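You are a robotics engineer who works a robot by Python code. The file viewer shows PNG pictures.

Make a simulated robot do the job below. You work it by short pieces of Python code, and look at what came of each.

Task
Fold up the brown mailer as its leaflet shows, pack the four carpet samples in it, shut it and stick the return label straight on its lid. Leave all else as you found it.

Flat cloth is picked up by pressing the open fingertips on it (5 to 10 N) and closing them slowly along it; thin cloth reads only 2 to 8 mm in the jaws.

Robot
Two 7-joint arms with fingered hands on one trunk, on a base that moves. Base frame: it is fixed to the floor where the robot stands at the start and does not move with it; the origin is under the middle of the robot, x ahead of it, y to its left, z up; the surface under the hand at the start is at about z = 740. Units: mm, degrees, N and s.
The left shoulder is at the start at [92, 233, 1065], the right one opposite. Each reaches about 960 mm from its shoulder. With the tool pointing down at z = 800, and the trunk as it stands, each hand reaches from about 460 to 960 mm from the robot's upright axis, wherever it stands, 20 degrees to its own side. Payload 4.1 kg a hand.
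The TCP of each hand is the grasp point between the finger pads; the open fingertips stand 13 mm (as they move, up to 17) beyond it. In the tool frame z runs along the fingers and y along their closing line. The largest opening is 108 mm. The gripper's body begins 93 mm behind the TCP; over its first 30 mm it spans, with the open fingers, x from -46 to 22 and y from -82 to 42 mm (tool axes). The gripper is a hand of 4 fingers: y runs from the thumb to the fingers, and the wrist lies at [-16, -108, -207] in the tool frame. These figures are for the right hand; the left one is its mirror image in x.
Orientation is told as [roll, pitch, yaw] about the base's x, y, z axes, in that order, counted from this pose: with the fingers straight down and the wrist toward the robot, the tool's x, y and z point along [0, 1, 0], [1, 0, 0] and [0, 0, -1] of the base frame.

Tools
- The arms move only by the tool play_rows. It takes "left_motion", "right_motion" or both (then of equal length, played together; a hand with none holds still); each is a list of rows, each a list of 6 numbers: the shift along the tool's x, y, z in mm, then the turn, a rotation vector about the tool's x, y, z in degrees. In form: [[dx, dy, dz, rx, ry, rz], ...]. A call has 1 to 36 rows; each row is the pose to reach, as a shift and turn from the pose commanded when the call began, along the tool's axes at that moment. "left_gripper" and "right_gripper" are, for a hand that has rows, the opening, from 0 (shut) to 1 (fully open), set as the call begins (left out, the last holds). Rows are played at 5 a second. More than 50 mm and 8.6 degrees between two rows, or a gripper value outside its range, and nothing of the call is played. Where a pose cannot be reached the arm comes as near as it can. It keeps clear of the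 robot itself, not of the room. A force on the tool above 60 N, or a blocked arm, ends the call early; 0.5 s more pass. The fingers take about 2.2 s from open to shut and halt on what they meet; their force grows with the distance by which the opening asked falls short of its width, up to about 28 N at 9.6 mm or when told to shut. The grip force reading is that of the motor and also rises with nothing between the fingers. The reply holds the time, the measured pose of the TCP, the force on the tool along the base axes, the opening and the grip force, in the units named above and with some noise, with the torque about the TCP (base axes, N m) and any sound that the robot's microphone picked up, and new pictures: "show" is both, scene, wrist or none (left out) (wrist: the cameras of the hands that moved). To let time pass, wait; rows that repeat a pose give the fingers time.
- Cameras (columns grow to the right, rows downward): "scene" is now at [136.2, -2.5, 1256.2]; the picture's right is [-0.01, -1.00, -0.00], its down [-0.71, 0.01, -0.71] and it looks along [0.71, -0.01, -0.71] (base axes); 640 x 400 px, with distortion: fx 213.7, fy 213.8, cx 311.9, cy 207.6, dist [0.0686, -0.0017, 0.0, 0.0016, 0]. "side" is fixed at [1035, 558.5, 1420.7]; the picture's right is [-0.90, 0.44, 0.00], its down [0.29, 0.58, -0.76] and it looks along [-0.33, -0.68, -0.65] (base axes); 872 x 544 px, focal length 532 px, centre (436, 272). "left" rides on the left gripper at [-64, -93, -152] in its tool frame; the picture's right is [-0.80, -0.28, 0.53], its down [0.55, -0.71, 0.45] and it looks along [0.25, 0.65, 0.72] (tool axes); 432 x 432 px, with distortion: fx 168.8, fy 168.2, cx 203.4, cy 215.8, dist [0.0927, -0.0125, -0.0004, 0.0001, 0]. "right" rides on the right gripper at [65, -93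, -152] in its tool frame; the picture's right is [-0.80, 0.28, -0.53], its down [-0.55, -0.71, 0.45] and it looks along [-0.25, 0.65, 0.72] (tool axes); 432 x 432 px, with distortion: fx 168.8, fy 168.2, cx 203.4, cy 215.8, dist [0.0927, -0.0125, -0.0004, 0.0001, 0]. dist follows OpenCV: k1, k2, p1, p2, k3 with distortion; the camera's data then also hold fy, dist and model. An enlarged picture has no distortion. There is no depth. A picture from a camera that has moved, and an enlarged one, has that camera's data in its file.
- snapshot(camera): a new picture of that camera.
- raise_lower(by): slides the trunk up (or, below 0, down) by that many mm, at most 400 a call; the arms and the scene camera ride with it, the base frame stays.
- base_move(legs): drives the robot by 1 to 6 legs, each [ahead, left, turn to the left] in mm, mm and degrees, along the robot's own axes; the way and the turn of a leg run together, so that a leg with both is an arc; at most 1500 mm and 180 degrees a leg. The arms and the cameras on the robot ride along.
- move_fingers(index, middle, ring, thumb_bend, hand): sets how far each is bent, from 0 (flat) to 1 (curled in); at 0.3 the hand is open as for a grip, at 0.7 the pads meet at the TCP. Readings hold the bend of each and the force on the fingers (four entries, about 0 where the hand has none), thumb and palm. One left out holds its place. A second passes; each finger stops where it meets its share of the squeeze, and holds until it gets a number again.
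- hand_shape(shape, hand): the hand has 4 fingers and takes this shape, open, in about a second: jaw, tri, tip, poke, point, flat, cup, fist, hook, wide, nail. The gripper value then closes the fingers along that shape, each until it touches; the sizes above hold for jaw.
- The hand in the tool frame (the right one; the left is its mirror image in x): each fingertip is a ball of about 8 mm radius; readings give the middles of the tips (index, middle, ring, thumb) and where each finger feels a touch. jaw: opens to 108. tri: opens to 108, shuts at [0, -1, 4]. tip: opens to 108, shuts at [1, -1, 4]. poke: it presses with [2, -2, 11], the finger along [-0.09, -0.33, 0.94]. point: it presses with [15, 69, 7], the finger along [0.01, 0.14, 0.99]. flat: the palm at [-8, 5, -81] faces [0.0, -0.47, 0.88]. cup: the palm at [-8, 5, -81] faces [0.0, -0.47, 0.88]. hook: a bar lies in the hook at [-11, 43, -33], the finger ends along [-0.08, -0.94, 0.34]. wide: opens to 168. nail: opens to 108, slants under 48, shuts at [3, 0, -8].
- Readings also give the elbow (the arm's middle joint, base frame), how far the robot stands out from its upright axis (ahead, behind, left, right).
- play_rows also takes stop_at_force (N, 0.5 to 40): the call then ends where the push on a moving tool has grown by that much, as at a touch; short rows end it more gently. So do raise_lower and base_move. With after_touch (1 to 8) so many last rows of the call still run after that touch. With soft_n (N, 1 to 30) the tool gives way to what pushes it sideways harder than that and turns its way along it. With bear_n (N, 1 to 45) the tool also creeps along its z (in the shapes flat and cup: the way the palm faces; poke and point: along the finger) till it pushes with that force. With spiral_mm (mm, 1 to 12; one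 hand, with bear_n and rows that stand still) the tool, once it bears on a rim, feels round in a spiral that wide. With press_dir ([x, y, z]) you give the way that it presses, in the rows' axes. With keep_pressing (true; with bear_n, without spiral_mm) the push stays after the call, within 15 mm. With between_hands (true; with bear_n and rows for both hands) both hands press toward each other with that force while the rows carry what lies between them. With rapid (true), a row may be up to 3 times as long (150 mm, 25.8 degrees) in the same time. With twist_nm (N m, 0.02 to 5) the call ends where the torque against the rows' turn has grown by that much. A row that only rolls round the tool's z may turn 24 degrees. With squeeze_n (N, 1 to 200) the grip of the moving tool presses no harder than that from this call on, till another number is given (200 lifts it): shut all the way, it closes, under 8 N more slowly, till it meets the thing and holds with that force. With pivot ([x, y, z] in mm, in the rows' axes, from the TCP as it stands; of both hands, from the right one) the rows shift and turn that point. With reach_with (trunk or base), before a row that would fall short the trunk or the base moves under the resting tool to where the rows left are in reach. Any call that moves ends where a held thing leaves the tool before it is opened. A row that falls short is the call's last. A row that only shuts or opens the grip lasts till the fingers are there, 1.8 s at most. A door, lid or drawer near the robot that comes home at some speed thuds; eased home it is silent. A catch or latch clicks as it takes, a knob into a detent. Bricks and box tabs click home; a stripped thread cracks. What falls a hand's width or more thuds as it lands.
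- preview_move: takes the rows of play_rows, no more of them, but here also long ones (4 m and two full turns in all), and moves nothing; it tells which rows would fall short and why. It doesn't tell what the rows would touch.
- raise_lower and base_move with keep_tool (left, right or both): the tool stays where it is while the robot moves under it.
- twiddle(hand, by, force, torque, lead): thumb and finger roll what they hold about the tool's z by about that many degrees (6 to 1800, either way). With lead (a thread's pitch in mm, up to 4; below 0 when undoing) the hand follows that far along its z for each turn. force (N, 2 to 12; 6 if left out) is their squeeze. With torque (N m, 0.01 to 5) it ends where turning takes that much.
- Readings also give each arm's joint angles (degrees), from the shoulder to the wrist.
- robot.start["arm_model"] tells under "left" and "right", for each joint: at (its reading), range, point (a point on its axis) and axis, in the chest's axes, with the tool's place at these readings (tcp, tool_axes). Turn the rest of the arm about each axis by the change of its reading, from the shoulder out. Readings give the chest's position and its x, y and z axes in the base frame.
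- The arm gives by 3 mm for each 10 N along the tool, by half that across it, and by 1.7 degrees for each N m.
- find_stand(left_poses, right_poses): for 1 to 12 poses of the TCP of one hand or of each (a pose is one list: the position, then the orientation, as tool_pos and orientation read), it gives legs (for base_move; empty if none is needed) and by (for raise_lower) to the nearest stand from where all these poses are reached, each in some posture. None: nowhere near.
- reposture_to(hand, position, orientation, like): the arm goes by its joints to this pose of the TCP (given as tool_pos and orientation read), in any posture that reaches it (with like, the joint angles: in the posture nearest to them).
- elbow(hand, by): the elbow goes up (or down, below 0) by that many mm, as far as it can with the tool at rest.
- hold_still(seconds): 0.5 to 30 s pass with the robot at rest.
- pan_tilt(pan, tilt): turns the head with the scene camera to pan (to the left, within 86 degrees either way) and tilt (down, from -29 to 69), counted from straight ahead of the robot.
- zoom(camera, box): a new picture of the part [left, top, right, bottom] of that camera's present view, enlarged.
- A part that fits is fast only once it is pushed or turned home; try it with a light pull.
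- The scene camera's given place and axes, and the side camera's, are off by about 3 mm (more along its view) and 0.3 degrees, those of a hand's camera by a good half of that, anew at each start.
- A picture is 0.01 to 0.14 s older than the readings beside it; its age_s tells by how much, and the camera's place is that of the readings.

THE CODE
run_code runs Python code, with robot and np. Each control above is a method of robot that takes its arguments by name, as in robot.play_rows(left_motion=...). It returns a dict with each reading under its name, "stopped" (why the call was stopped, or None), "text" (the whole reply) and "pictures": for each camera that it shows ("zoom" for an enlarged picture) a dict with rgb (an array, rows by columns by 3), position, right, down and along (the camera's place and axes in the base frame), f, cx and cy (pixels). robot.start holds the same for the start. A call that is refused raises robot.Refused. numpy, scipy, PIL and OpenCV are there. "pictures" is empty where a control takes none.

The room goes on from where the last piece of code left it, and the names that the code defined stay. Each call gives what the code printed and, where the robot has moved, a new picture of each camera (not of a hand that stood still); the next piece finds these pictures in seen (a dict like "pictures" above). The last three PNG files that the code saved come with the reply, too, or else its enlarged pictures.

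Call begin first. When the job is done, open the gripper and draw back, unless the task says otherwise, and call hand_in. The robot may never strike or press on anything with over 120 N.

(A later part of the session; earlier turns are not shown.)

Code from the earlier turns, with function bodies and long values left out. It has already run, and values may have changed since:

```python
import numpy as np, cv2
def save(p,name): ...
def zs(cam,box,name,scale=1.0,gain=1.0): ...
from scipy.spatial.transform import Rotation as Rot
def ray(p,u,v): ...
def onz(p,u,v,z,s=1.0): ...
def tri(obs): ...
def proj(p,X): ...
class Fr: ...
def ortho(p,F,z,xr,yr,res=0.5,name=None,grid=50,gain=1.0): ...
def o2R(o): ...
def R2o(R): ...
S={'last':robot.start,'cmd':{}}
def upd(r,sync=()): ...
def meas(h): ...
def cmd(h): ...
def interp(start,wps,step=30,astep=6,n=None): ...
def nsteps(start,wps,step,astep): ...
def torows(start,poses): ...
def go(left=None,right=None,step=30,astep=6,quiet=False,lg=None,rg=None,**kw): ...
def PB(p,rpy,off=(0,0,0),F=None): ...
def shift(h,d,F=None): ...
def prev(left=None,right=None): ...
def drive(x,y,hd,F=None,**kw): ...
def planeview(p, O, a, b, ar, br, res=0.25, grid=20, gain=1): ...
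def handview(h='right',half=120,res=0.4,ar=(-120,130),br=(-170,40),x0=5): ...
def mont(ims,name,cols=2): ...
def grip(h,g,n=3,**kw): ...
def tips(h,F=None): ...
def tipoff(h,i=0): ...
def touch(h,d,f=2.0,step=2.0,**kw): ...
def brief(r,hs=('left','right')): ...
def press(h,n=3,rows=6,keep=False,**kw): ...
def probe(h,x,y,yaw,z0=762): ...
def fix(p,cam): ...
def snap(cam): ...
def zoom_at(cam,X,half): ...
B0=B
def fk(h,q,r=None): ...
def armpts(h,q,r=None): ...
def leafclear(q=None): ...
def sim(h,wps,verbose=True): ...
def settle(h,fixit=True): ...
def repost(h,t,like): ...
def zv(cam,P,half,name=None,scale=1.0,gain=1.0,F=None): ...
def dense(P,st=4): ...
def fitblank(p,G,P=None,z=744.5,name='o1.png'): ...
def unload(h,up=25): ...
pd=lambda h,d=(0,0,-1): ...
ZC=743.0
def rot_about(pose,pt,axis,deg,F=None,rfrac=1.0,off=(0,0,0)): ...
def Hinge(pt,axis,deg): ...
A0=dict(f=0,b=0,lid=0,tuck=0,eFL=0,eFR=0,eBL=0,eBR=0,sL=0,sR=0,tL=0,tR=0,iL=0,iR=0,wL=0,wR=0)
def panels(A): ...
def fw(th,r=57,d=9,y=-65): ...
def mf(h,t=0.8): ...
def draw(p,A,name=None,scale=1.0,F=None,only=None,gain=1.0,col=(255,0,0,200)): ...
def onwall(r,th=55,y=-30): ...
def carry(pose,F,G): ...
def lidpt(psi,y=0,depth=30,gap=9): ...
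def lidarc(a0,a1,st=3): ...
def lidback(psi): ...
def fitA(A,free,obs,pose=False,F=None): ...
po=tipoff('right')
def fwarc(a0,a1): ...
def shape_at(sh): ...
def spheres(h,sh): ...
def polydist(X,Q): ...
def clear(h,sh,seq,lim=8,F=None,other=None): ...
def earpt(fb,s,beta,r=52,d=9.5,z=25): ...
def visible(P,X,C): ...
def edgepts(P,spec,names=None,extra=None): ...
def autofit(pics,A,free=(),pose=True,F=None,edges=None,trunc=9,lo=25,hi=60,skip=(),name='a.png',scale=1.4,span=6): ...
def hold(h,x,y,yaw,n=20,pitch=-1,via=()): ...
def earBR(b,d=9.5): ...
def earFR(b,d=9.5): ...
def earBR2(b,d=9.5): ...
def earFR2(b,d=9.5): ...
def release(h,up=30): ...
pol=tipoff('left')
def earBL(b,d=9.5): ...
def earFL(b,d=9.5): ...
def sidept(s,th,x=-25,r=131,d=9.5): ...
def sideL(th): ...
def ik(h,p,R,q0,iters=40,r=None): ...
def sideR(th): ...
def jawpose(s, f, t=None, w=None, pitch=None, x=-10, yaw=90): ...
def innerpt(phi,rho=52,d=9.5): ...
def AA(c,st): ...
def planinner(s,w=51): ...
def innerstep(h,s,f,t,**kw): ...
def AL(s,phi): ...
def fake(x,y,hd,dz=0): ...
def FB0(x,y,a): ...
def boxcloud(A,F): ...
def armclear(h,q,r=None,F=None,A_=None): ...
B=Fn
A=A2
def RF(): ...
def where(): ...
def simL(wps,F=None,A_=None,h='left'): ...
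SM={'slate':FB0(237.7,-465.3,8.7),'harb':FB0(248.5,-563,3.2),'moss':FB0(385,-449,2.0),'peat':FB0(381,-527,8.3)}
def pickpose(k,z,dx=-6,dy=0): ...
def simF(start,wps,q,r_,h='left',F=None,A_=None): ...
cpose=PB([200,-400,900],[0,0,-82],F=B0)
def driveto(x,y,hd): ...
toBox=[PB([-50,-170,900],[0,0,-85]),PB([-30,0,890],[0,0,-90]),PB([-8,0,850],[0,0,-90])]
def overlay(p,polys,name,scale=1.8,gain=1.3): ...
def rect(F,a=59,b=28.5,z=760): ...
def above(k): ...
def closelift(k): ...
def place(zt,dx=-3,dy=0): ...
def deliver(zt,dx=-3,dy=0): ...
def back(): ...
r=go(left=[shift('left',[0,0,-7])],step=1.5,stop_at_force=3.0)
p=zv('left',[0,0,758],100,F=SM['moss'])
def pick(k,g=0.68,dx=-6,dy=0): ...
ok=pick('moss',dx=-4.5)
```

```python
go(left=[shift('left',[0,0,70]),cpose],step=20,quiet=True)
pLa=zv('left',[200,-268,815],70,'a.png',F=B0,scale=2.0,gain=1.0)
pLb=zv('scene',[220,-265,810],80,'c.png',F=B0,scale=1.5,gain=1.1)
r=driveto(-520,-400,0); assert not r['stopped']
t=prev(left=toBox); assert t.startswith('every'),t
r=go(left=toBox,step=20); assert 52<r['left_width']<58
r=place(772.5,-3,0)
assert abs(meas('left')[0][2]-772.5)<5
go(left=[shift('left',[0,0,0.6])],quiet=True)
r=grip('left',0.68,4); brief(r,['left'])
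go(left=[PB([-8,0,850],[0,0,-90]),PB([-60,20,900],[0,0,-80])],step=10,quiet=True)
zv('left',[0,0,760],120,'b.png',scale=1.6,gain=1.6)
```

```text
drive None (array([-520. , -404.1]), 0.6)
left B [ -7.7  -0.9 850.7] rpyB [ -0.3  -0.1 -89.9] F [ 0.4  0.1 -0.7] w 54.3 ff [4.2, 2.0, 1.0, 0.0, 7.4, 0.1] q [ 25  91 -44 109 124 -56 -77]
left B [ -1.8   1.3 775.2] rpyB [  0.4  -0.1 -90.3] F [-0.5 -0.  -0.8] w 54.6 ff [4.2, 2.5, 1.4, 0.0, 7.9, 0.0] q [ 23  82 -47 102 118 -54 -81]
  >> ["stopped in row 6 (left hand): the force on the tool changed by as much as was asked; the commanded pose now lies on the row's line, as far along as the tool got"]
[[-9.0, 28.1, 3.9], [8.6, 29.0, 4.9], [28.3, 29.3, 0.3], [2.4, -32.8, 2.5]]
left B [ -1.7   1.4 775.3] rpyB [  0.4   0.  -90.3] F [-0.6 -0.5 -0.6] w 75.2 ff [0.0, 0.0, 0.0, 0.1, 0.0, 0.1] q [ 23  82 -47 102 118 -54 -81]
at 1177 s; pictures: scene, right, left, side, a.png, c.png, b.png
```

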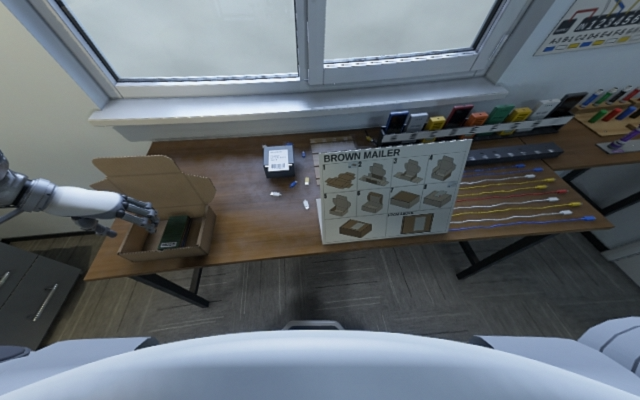

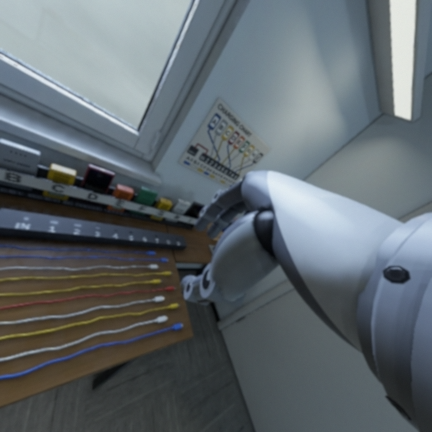

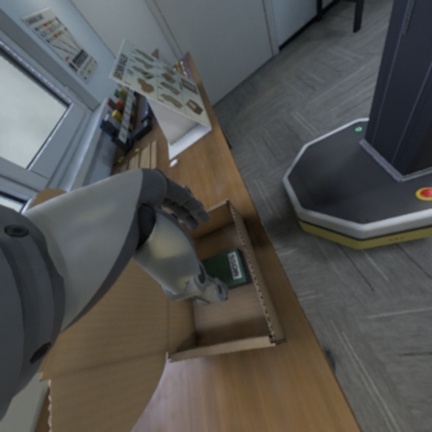

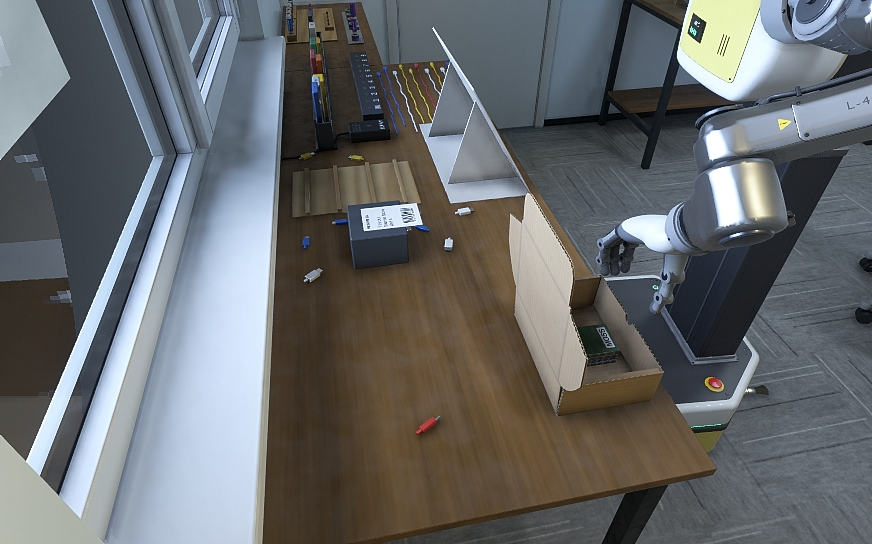

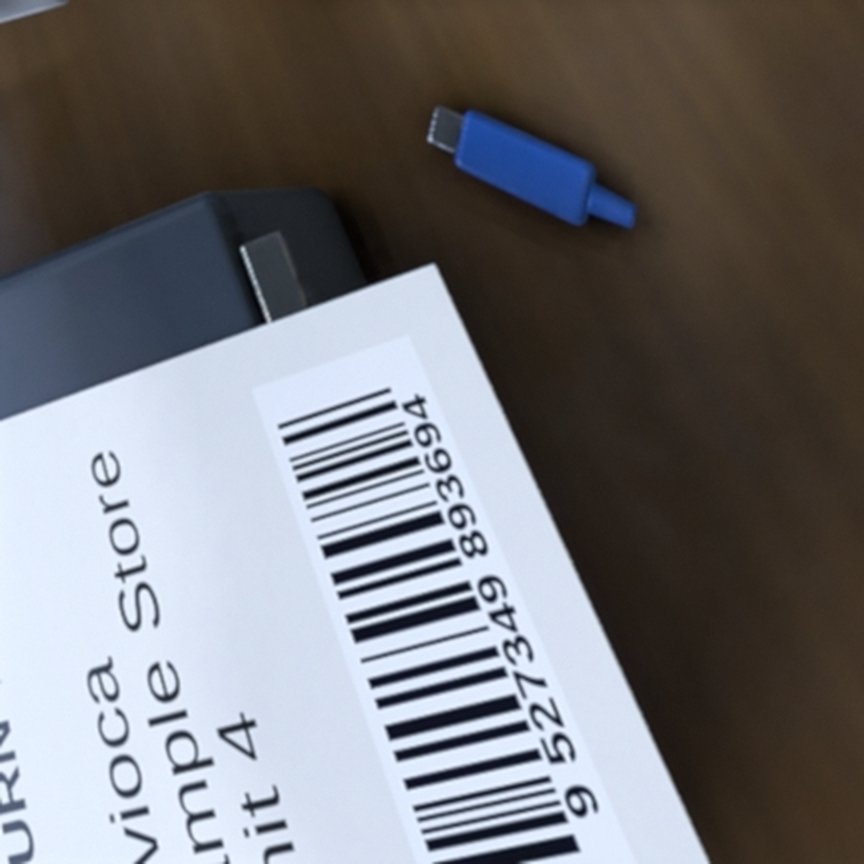

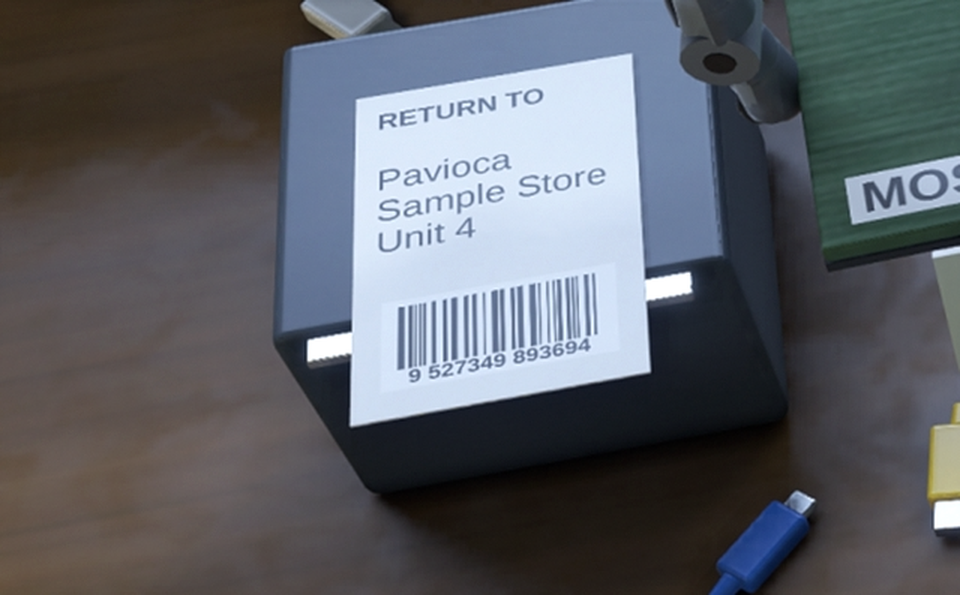

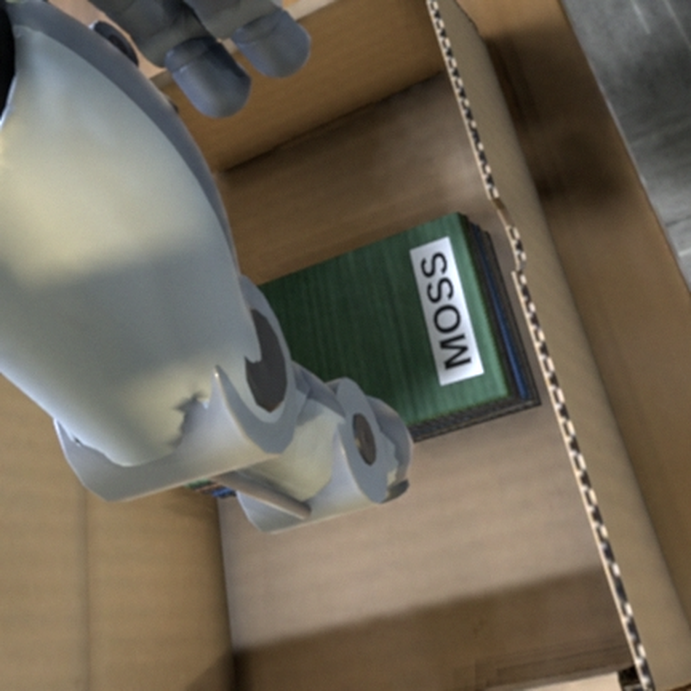

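```python
ZS=774+13.2
def gap(h,sh,pose,A_,names):
    N,X,r=spheres(h,sh); Y=B.l(pose[0]+X@pose[1].T); P=panels(A_); o={}
    for n in names:
        d=polydist(Y,P[n])-r-1.2; i=d.argmin(); o[n]=(round(float(d[i]),1),N[i],np.round(Y[i]).astype(int).tolist())
    return o
for yaw in (20,35,50,65):
    for pt in (-1,):
        print(yaw,gap('right',('jaw',0.3),PB([15,0,ZS],[0,pt,yaw]),A,('lid','b','tuck')))
def wingpt(s,al,A_=None,r=47,hz=72,d=9.3):
    A_={**A0,**(A_ or A)}; z=ZC
    M=Hinge([74,0,z],[0,-1,0],A_['b'])@Hinge([142,0,z],[0,-1,0],A_['lid'])@Hinge([0,s*97,z],[s,0,0],al)
    return (M@np.array([142+hz,s*(97+r),z+1.5-d,1]))[:3]
for al in (0,30,60,90,115): print(al,wingpt(1,al))
pk={'right':np.array([3,0.5,3.5]),'left':np.array([-3,0.5,3.5])}
def wingpose(s,al,pitch,yaw,roll=0,**k):
    h='left' if s>0 else 'right'
    return PB(wingpt(s,al,**k),[s*roll,pitch,-s*yaw],off=pk[h])
als=[-12,0,15,30,45,60,75,90,105,115]
for s,h in ((1,'left'),):
  for pitch,yaw in ((-30,90),(-45,90),(-45,80),(-55,75),(-30,110)):
    print(pitch,yaw); clear(h,'poke',[(wingpose(s,a,pitch,yaw),{**A,'wL':max(a,0)}) for a in als],other=(('jaw',0.3),PB([15,0,ZS],[0,-1,45])),lim=6)
```

```text
20 {'lid': (4.8, 'r1', [65, -15, 828]), 'b': (9.0, 'r2', [62, -15, 819]), 'tuck': (64.3, 'palm', [46, -24, 886])}
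35 {'lid': (2.7, 'r1', [67, -1, 828]), 'b': (7.0, 'r2', [64, -2, 819]), 'tuck': (61.9, 'palm', [51, -15, 886])}
50 {'lid': (4.1, 'r1', [66, 12, 828]), 'b': (7.9, 'r2', [63, 10, 819]), 'tuck': (59.7, 'palm', [44, -15, 891])}
65 {'lid': (8.9, 'r1', [61, 25, 828]), 'b': (11.9, 'r2', [59, 22, 819]), 'tuck': (50.4, 'wrist', [-2, -75, 945])}
0 [ 91.7 144.  882.2]
30 [ 67.2 141.6 883.4]
60 [ 47.2 127.3 884.3]
90 [ 37.  104.8 884.8]
115 [ 38.1  84.2 884.8]
-30 90
  clear: lid/r1:2@9, lid/r2:3@9, tuck/r1:2@9, wL/i1:-6@1, wL/i2:-6@1, wL/i3:-2@1, wL/m1:-9@7, wL/m2:-9@7, wL/r1:-8@8, wL/r2:-9@9
-45 90
  clear: lid/r1:3@9, lid/r2:3@9, wL/i1:-4@1, wL/i2:-4@1, wL/i3:-2@1, wL/m1:-4@9, wL/m2:-4@9, wL/r1:-5@9, wL/r2:-5@9
-45 80
  clear: lid/r1:5@9, lid/r2:5@9, wL/i1:-6@1, wL/i2:-7@1, wL/i3:-3@1, wL/m1:-2@9, wL/m2:-2@9, wL/r1:1@9, wL/r2:1@9
-55 75
  clear: wL/i1:-1@1, wL/i2:-6@1, wL/i3:-4@1
-30 110
  clear: lid/r1:3@9, lid/r2:1@9, lid/r3:0@9, tuck/palm:-5@9, tuck/r1:-2@9, wL/i1:-4@1, wL/i2:-4@1, wL/i3:-1@1, wL/m1:-10@5, wL/m2:-10@5, wL/m3:3@9, wL/r1:-8@6, wL/r2:-8@6, wL/r3:-6@9
at 1177 s; pictures: none, as the robot has not moved
```

```python
for x in (10,20): print(gap('right',('jaw',0.3),PB([x,0,ZS],[0,-1,90]),A,('lid','tuck','wR')))
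pk={'right':po,'left':pol}
for pitch,yaw in ((-30,90),(-45,90),(-45,80),(-35,75),(-45,65),(-25,65)):
    print(pitch,yaw); clear('left','point',[(wingpose(1,a,pitch,yaw),{**A,'wL':max(a,0)}) for a in als],other=(('jaw',0.3),PB([18,0,ZS],[0,-1,90])),lim=6)
qL=np.array([52,55,-50,80,120,-80,-80.]); qR=np.array([92,31,-128,86,1,7,96.])
for st in ((-560,-200,18,-40),(-510,-190,20,-40),(-500,-130,15,-40)):
    r_=fake(*st); print(st)
    for pitch,yaw in ((-45,80),(-30,80)):
        for a in (-12,115):
            q,e,_=ik('left',*wingpose(1,a,pitch,yaw),qL,r=r_); q2,e2,_=ik('right',*wingpose(-1,a,pitch,yaw),qR,r=r_)
            print('  ',pitch,yaw,a,'L',np.round(q).astype(int),round(e),'R',np.round(q2).astype(int),round(e2),armclear('right',q2,r_))
    q,e,_=ik('left',*PB([18,0,ZS],[0,-1,-90]),qL,r=r_); q2,e2,_=ik('right',*PB([18,0,ZS],[0,-1,90]),qR,r=r_); print('   anchors',np.round(q).astype(int),round(e),np.round(q2).astype(int),round(e2))
```

```text
{'lid': (19.0, 'wrist', [26, -88, 962]), 'tuck': (13.4, 'wrist', [26, -112, 992]), 'wR': (20.6, 'wrist', [26, -88, 962])}
{'lid': (9.1, 'wrist', [36, -88, 962]), 'tuck': (3.9, 'wrist', [36, -112, 992]), 'wR': (11.0, 'wrist', [36, -88, 962])}
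-30 90
  clear: wL/i2:0@1, wL/i3:0@1
-45 90
  clear: wL/i2:0@1, wL/i3:0@1
-45 80
  clear: wL/i2:-2@1, wL/i3:-2@1
-35 75
  clear: wL/i2:-3@1, wL/i3:-3@1
-45 65
  clear: wL/i2:-6@1, wL/i3:-6@1
-25 65
  clear: wL/i1:4@0, wL/i2:-6@1, wL/i3:-4@1
(-560, -200, 18, -40)
   -45 80 -12 L [  59   32  -14   19  116 -103 -101] 0 R [ 33  55 -61  92  -5  27  59] 0 {'leaf': (4, 127), 'box': (206, 207), 'disp': (129, 194)}
   -45 80 115 L [ 40  48 -35  69 143 -76 -90] 0 R [ 29  50 -59 101 -16  16  65] 0 {'leaf': (65, 190), 'box': (158, 191), 'disp': (190, 261)}
   -30 80 -12 L [ 55  45 -40  49 131 -85 -89] 0 R [ 50  64 -79  99  -7  17  70] 0 {'leaf': (30, 132), 'box': (195, 202), 'disp': (168, 217)}
   -30 80 115 L [ 44  55 -41  81 133 -69 -79] 0 R [ 50  61 -80 108 -16   5  79] 0 {'leaf': (87, 202), 'box': (148, 188), 'disp': (219, 279)}
   anchors [ 56  46 -64 102  96 -59 -46] 0 [  94   28 -126   92    0    2   97] 0
(-510, -190, 20, -40)
   -45 80 -12 L [ 47  44 -35  51 141 -88 -94] 0 R [ 22  58 -54 102 -11  23  60] 0 {'leaf': (6, 127), 'box': (206, 207), 'disp': (129, 194)}
   -45 80 115 L [ 36  52 -35  80 144 -72 -88] 0 R [ 20  53 -54 110 -24  12  69] 0 {'leaf': (57, 190), 'box': (158, 191), 'disp': (190, 261)}
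   -30 80 -12 L [ 49  51 -41  66 133 -79 -84] 0 R [ 41  69 -73 109 -12  12  73] 0 {'leaf': (23, 132), 'box': (195, 202), 'disp': (168, 217)}
   -30 80 115 L [ 41  58 -41  91 133 -65 -77] 0 R [ 43  65 -78 117 -24  -1  84] 0 {'leaf': (74, 202), 'box': (148, 188), 'disp': (218, 279)}
   anchors [ 54  48 -65 112  92 -57 -40] 0 [  94   31 -126  103   -2   -8   99] 0
(-500, -130, 15, -40)
   -45 80 -12 L [ 36  52 -34  73 144 -74 -90] 0 R [ 25  61 -58 102  -6  28  56] 0 {'leaf': (7, 127), 'box': (206, 207), 'disp': (129, 194)}
   -45 80 115 L [ 28  58 -34  95 144 -60 -87] 0 R [ 20  56 -56 111 -19  17  64] 0 {'leaf': (67, 190), 'box': (158, 191), 'disp': (190, 261)}
   -30 80 -12 L [ 41  59 -39  85 134 -66 -79] 0 R [ 43  71 -76 109  -9  18  68] 0 {'leaf': (31, 132), 'box': (195, 202), 'disp': (168, 217)}
   -30 80 115 L [ 34  65 -40 105 132 -53 -72] 0 R [ 42  67 -78 118 -21   5  78] 0 {'leaf': (87, 202), 'box': (148, 188), 'disp': (219, 279)}
   anchors [ 52  49 -68 119  82 -53 -28] 0 [  94   33 -127  107   -6   -8   97] 0
at 1177 s; pictures: none, as the robot has not moved
```

```python
def Rz(a): return Rot.from_euler('z',a,degrees=True).as_matrix()
def wingpose(s,al,lean=22,k=0.7,y0=-90,pitch=0,g=0.15,**kw):
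    # left: yaw y0+k*al ; lean = hand leans away from the wing's face
    yaw=s*(y0+k*max(al,0))
    R=B.R@Rz(yaw)@o2R([-s*lean,pitch,0])
    off=np.array([-9*s,7.5+g*54,3.8])
    return (B.w(wingpt(s,al,**kw))-R@off,R)
p=wingpose(1,0); print(B.l(p[0]+p[1]@np.array([16,-108,-207])))
for lean,k,y0 in ((22,0.7,-90),(28,0.7,-85),(28,0.55,-80),(35,0.5,-75)):
    print(lean,k,y0); clear('left',('jaw',0.15),[(wingpose(1,a,lean,k,y0),{**A,'wL':max(a,0)}) for a in als],other=(('jaw',0.3),PB([20,0,ZS],[0,-1,90])),lim=8)
for st in ((-590,-225,17,-40),(-530,-210,17,-40),(-530,-210,17,20)):
    r_=fake(*st); print(st); q=qL;q2=qR
    for a in (-12,50,115):
        q,e,_=ik('left',*wingpose(1,a,28,0.7,-85),q,r=r_); q2,e2,_=ik('right',*wingpose(-1,a,28,0.7,-85),q2,r=r_)
        print('  ',a,'L',np.round(q).astype(int),round(e),armclear('left',q,r_)['box'],'R',np.round(q2).astype(int),round(e2),armclear('right',q2,r_))
```

```text
[ 193.9  267.6 1068.3]
22 0.7 -90
  clear: wL/i1:5@9, wL/i2:1@9, wL/i3:1@9
28 0.7 -85
  clear: wL/i2:3@9, wL/i3:1@1
28 0.55 -80
  clear: lid/m1:8@9, lid/m2:8@9, wL/i1:5@9, wL/i2:1@9, wL/i3:1@9
35 0.5 -75
  clear: wL/i2:2@9, wL/i3:1@1
(-590, -225, 17, -40)
   -12 L [  73   35  -56   40  115 -101  -65] 36 (139, 149) R [  94   35 -134   60   13   59  102] 0 {'leaf': (176, 229), 'box': (165, 156), 'disp': (200, 245)}
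   50 L [ 61  54 -54  72 121 -74 -31] 0 (146, 165) R [  94   53 -123  103   17    7  113] 0 {'leaf': (147, 255), 'box': (146, 166), 'disp': (242, 310)}
   115 L [ 56  71 -71 116  65 -32  59] 0 (163, 164) R [  85   46 -108  123   19  -56  145] 0 {'leaf': (203, 385), 'box': (163, 164), 'disp': (332, 390)}
(-530, -210, 17, -40)
   -12 L [  72   37  -58   42  119 -104  -65] 0 (165, 156) R [  97   42 -132   79    9   47  101] 0 {'leaf': (185, 229), 'box': (165, 156), 'disp': (200, 245)}
   50 L [ 58  64 -57  89 123 -66 -26] 0 (146, 165) R [  91   58 -121  115   14   -3  112] 0 {'leaf': (145, 255), 'box': (146, 165), 'disp': (242, 310)}
   115 L [ 50  77 -70 126  54 -31  69] 0 (163, 164) R [  82   46 -107  132   15  -67  147] 0 {'leaf': (166, 385), 'box': (164, 165), 'disp': (332, 390)}
(-530, -210, 17, 20)
   -12 L [  71   29  -58   27  114 -104  -75] 0 (165, 156) R [  90   39 -131   75    9   46   98] 0 {'leaf': (192, 229), 'box': (165, 156), 'disp': (200, 245)}
   50 L [ 55  60 -61  85 123 -62 -32] 0 (146, 165) R [  81   55 -116  111   13   -5  108] 0 {'leaf': (145, 255), 'box': (146, 165), 'disp': (242, 310)}
   115 L [ 43  72 -70 121  46 -28  69] 0 (163, 164) R [  67   43 -100  127    9  -68  139] 0 {'leaf': (153, 385), 'box': (164, 164), 'disp': (332, 390)}
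at 1177 s; pictures: none, as the robot has not moved
```

```python
def driveto(x,y,hd,**kw):
    rx,ry,rh=S['last']['robot x, y, heading']; T_=B0.w([x,y,0]); dh=B0.a+hd-rh
    d=Rot.from_euler('z',-(rh+dh/2),degrees=True).apply(T_-np.array([rx,ry,0]))
    r=upd(robot.base_move(legs=[[float(d[0]),float(d[1]),float(dh)]],**kw),('left','right')); print('drive',r['stopped'],where()); return r
go(left=[PB([-70,90,950],[0,0,-70])],quiet=True)
r=driveto(-515,-290,12,keep_tool='left')
if not r['stopped']: r=driveto(-510,-195,18,keep_tool='left')
brief(r)
```

```text
drive None (array([-514.4, -289.4]), 11.3)
drive stopped in leg 1: the robot was blocked (the scanner: something stands in the base's way); the commanded pose is now the measured one (array([-511.1, -223. ]), 16.6)
left B [-70.   88.9 950.2] rpyB [ -0.5   0.1 -69.6] F [-0.5  0.1  1. ] w 75.3 ff [0.1, 0.1, 0.0, 0.0, 0.0, 0.0] q [ 37  79 -40 137  96 -56 -20]
right B [ 131.4 -797.5 1136.7] rpyB [  0.3 -20.  -13.8] F [ 0.5 -0.2  0. ] w 55.0 ff [0.0, 0.0, 0.0, 0.0, 0.0, 0.0] q [ 107  131 -115  122   51  -40   57]
  >> ["stopped in leg 1: the robot was blocked (the scanner: something stands in the base's way); the commanded pose is now the measured one"]
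at 1186 s; pictures: scene, right, left, side
```

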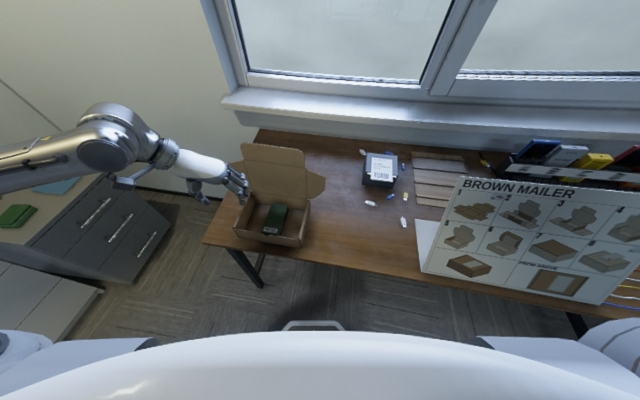

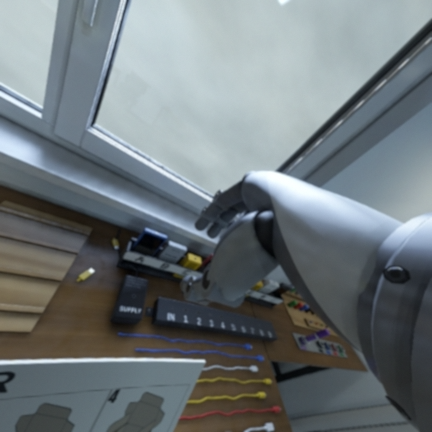

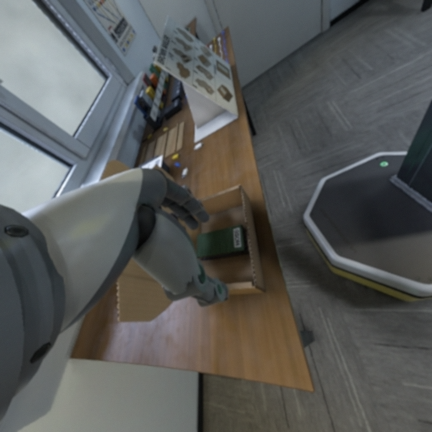

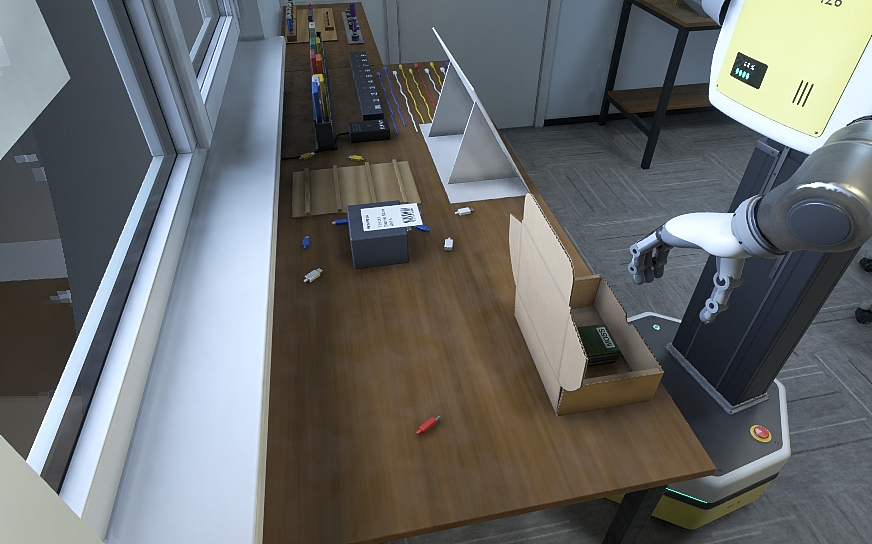

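```python
r=upd(robot.raise_lower(by=-40,keep_tool='both'),('left','right'))
upd(robot.pan_tilt(pan=10,tilt=48))
wl=[PB([-30,200,950],[0,0,-70])]; simL(wl); go(left=wl,lg=0.15,quiet=True)
F=RF()
wr=[PB([660,-400,1100],[0,-20,5],F=F),PB([600,-170,1100],[0,-15,30],F=F),PB([-20,-140,1000],[0,-8,70]),PB([-10,-30,900],[0,-1,90]),PB([0,0,830],[0,-1,90])]
for i in (2,3,5): simL(wr[:i],h='right')
print(prev(right=wr)[:300])
clear('right',('jaw',0.3),[(p,A) for p in interp(wr[1],wr[2:],20,10)],lim=20)
```

```text
simL q [ 40  84 -34 119 115 -65 -42] err 0.0 {'leaf': (697, 706), 'box': (219, 275), 'disp': (619, 647)}
simL q [ 111   83 -111  134   48  -33   73] err 0.0 {'leaf': (225, 212), 'box': (361, 321), 'disp': (429, 410)}
simL q [ 111   60 -119  142   23  -29   89] err 0.2 {'leaf': (225, 212), 'box': (242, 280), 'disp': (414, 410)}
simL q [  99   27 -121  108   25  -12   77] err 0.2 {'leaf': (225, 212), 'box': (73, 153), 'disp': (305, 361)}
every row is in reach
right fingertips at the last pose, as now bent (base frame): [[570.0, 178.0, 827.0], [587.0, 173.0, 827.0], [605.0, 168.0, 831.0], [562.0, 107.0, 827.0]]
  clear:
at 1190 s; pictures: scene, left, side
```

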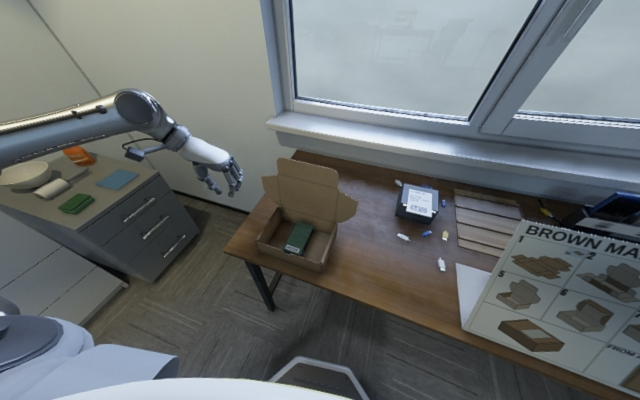

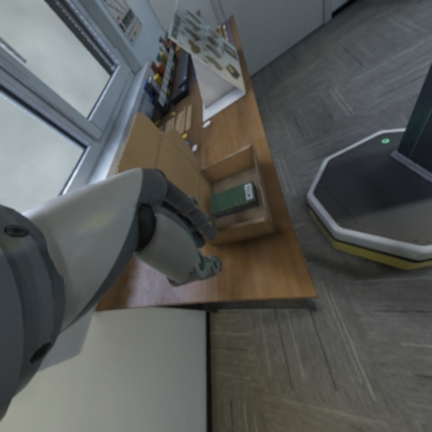

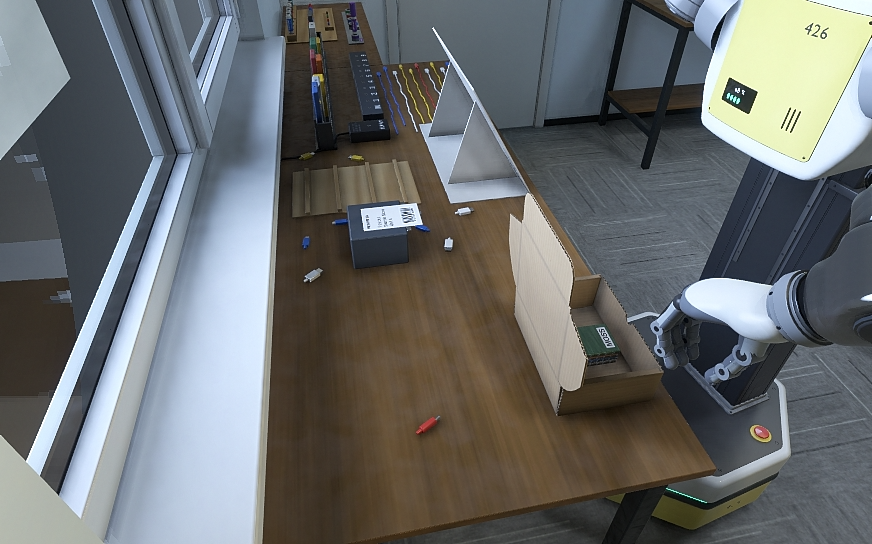

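```python
ps=[zv('left',[20,0,850],230),zv('side',[20,0,850],220),zv('scene',[20,0,850],220)]
A2,Fn=autofit(ps,A,free=('f','b','lid','sL','sR','wL','wR','tuck'),pose=True,name='c.png',span=2,scale=1.8)
go(right=wr,rg=0.2,step=30)
go(right=[PB([5,0,792],[0,-1,90])],step=10); settle('right')
zv('side',[60,-40,940],130,'a.png'); zv('left',[60,-30,930],130,'b.png',scale=1.6,gain=1.3)
```

```text
{'f': 87.4, 'b': 84.4, 'lid': 3.0, 'sL': 98.2, 'sR': 91.5, 'wL': 0.4, 'wR': 0.7, 'tuck': 0.3} B0 [-62.8  48.1] 5.6 cost 0.4
right B [ -0.    0.6 827. ] rpyB [ 0.1 -1.2 89.9] F [ 0.4 -0.5  0.7] w 20.5 ff [0.1, 0.1, 0.0, 0.1, 0.1, 0.1] q [  95   29 -114  111   37  -19   62]
right B [  3.4  -0.2 791. ] rpyB [ 0.1 -1.1 89.9] F [-0.1 -0.3  0.5] w 20.5 ff [0.0, 0.0, 0.0, 0.1, 0.0, 0.1] q [  90   28 -114  107   34  -19   60]
at 1201 s; pictures: scene, right, side, c.png, a.png, b.png
```

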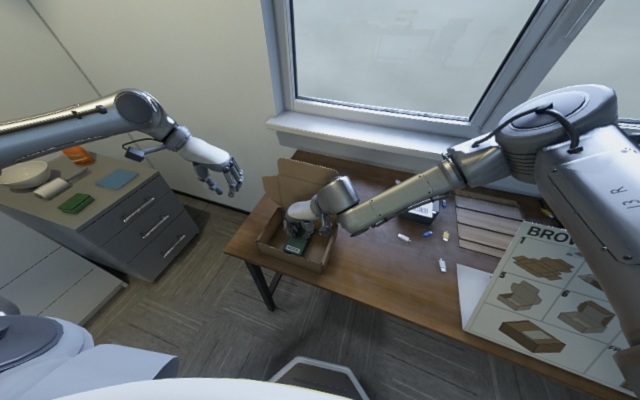

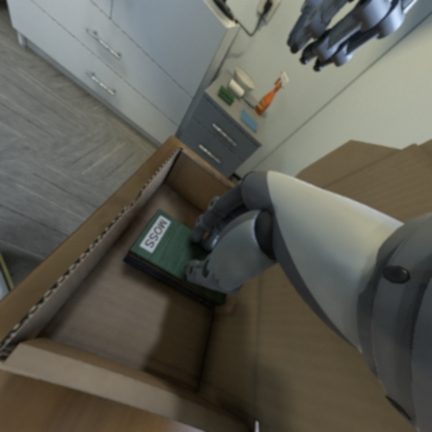

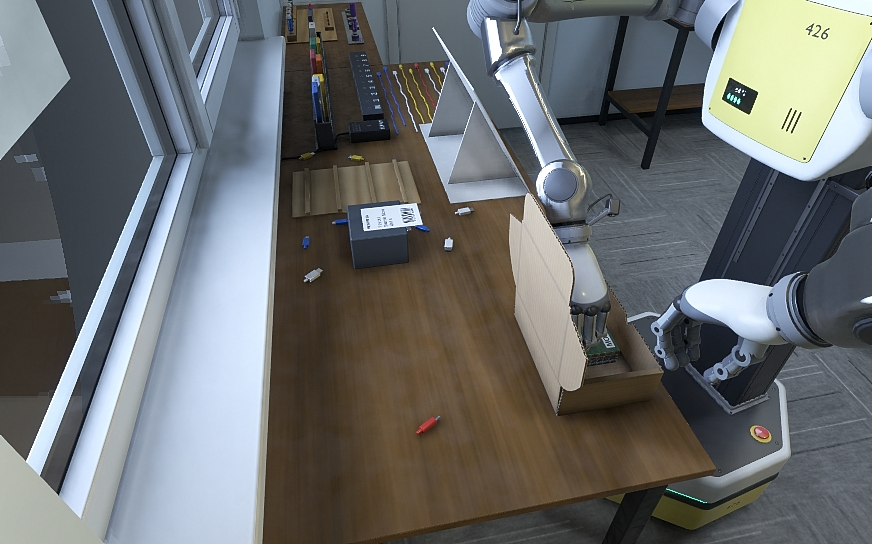

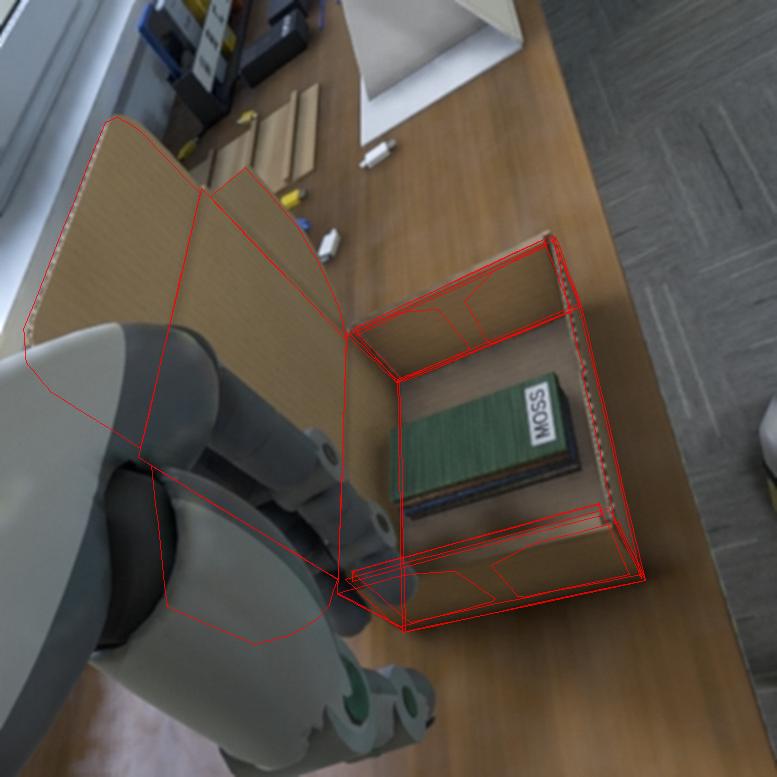

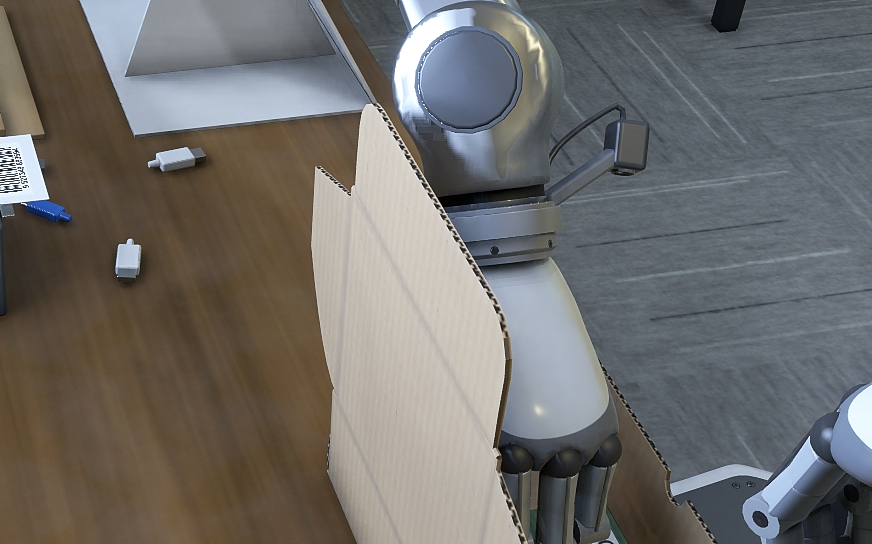

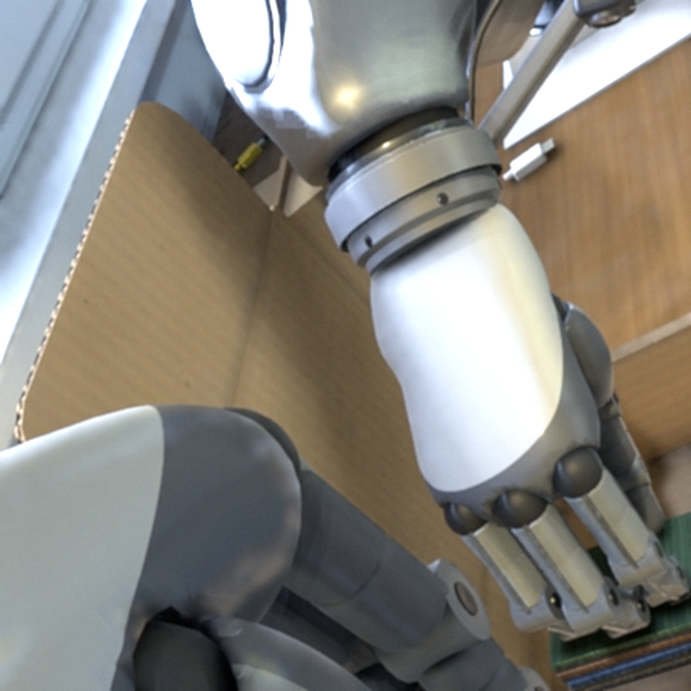

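```python
B=Fn; A.update(b=84.4,lid=3.0,f=87.4)
def lidshift(ref,P=(85,85,1005)):
    p=zv('side',P,25); a=cv2.cvtColor(ref['rgb'],cv2.COLOR_RGB2GRAY); b=cv2.cvtColor(p['rgb'],cv2.COLOR_RGB2GRAY)
    row=lambda g:(g[260:285].mean(0)>150).astype(int)
    f=lambda g:np.where(np.diff(row(g))<0)[0]
    return f(a),f(b)
ref=zv('side',(85,85,1005),25,'c.png')
for x in (18,24,29):
    go(right=[PB([x,0,791],[0,-1,90])]*2,step=3,quiet=True); settle('right'); print(x,B.l(meas('right')[0]),lidshift(ref))
zv('left',[60,-60,950],100,'b.png',scale=1.6,gain=1.3)
```

```text
18 [ 17.4   0.8 791.3] (array([419, 790]), array([419, 673]))
24 [ 24.8   0.9 791.6] (array([419, 790]), array([395, 606]))
29 [ 29.4   0.7 790.5] (array([419, 790]), array([331, 575]))
at 1209 s; pictures: scene, right, side, c.png, b.png
```

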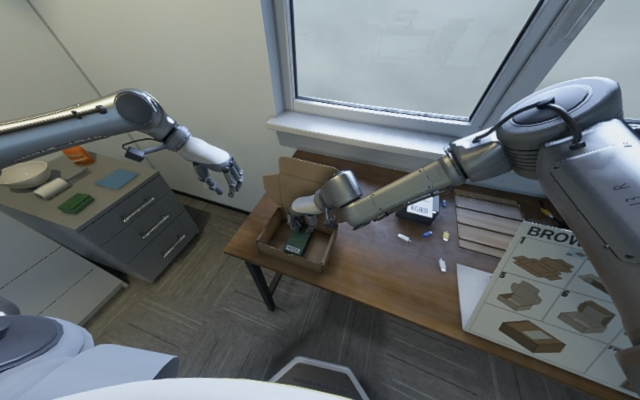

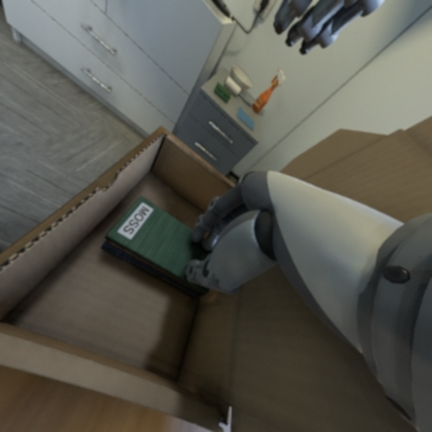

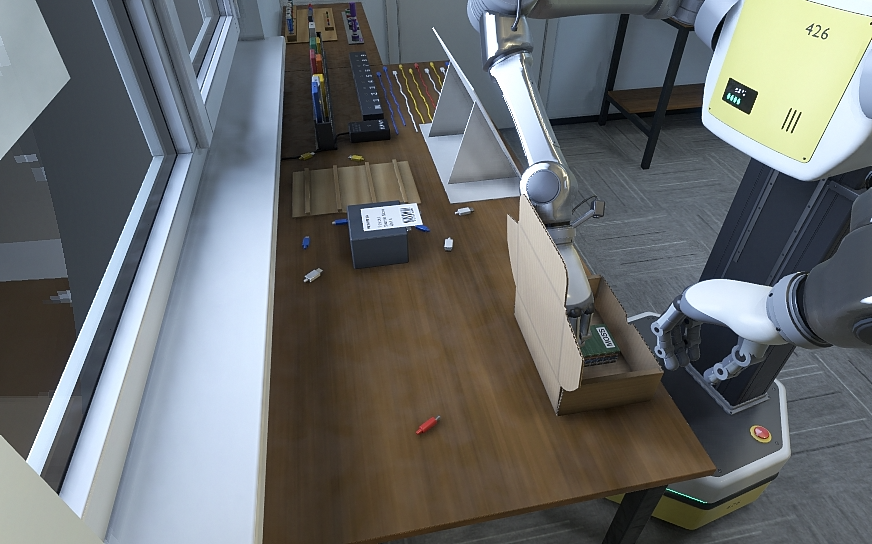

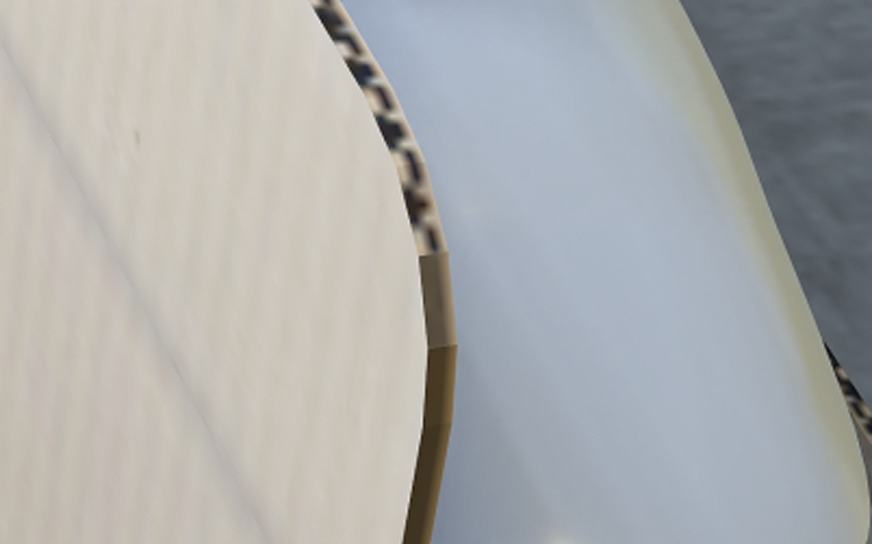

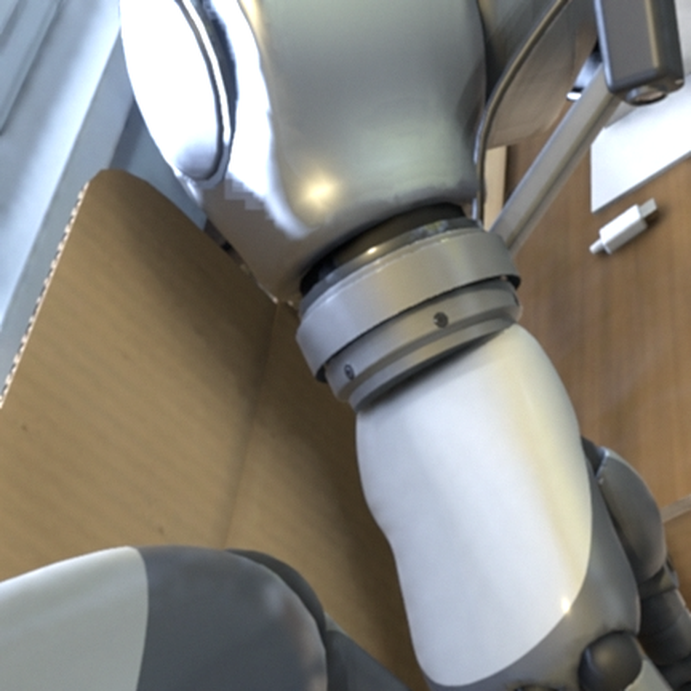

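```python
go(right=[PB([24,0,790],[0,-1,90])],step=3,quiet=True); settle('right')
r=press('right',15,12,keep=True,press_dir=pd('right')); brief(r,['right'])
WP=dict(lean=28,k=0.7,y0=-85)
p0=wingpose(1,-14,**WP)
wl=[(p0[0]+B.R@np.array([-60,70,40]),p0[1]),(p0[0]+B.R@np.array([0,50,0]),p0[1]),p0]
simL(wl+[wingpose(1,a,**WP) for a in als[1:]]); print(prev(left=wl+[wingpose(1,a,**WP) for a in als[1:]])[:200])
clear('left',('jaw',0.15),[(p,A) for p in interp(cmd('left'),wl,10,10)],lim=10)
```

```text
right B [ 24.2   0.2 787.2] rpyB [ 0.  -0.9 90.1] F [-0.6  0.2 14.5] w 20.0 ff [0.5, 0.1, 0.0, 0.1, 14.5, 0.1] q [  91   27 -116  104   38  -15   58]
simL q [ 34  74 -49 129  59 -41  59] err 0.1 {'leaf': (674, 607), 'box': (146, 156), 'disp': (546, 527)}
every row is in reach
left fingertips at the last pose, as now bent (base frame): [[630.0, 214.0, 883.0], [635.0, 228.0, 875.0], [642.0, 245.0, 870.0], [602.0, 232.0, 880.0]]
  clear:
at 1215 s; pictures: scene, right, side
```

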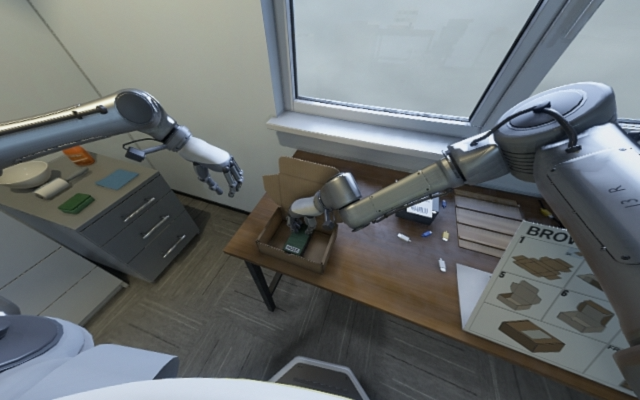

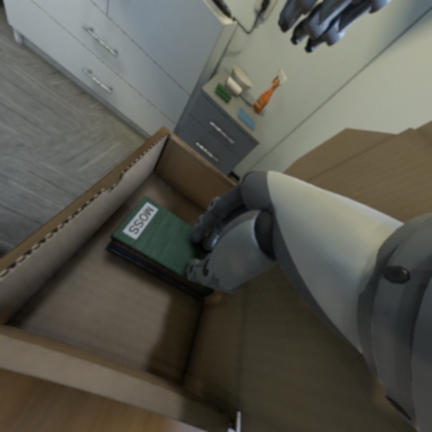

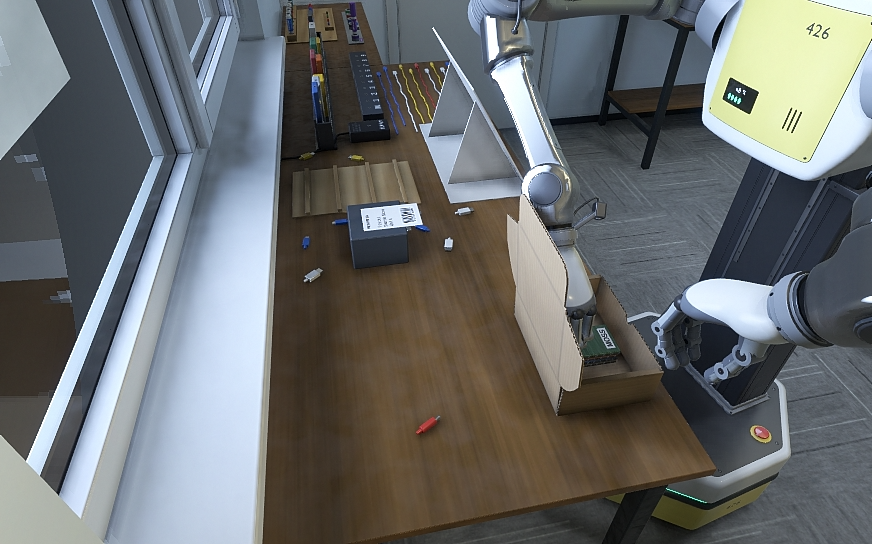

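```python
go(left=wl,step=20); settle('left')
r=go(left=[wingpose(1,a,**WP) for a in (0,15,30,45)],step=5); print(tips('left')[0])
p=zv('side',[60,90,890],140); A2,_=autofit([p],{**A,'wL':42},free=('lid','wL','tuck'),pose=False,name='a.png',scale=1.0,span=4)
zv('right',[60,100,880],110,'b.png',scale=1.5,gain=1.3)
```

```text
left B [111.8 160.1 881.2] rpyB [-28.1  -0.2 -84.9] F [ 0.5 -0.6 -1.5] w 16.4 ff [0.1, 0.0, 0.1, 0.1, 0.1, 0.0] q [  66   41  -48   53  114 -106  -59]
left B [ 53.  153.  883.3] rpyB [-27.6  -0.1 -53.5] F [ 2.2  1.2 -1.1] w 16.0 ff [2.7, 0.0, 0.0, 0.0, 0.0, 0.0] q [ 49  62 -43  92 116 -75 -25]
[ 53.7 134.  882.9]
{'lid': 3.8, 'wL': 48.8, 'tuck': -2.6} B0 [-62.8  48.1] 5.6 cost 0.47
at 1224 s; pictures: scene, left, side, a.png, b.png
```

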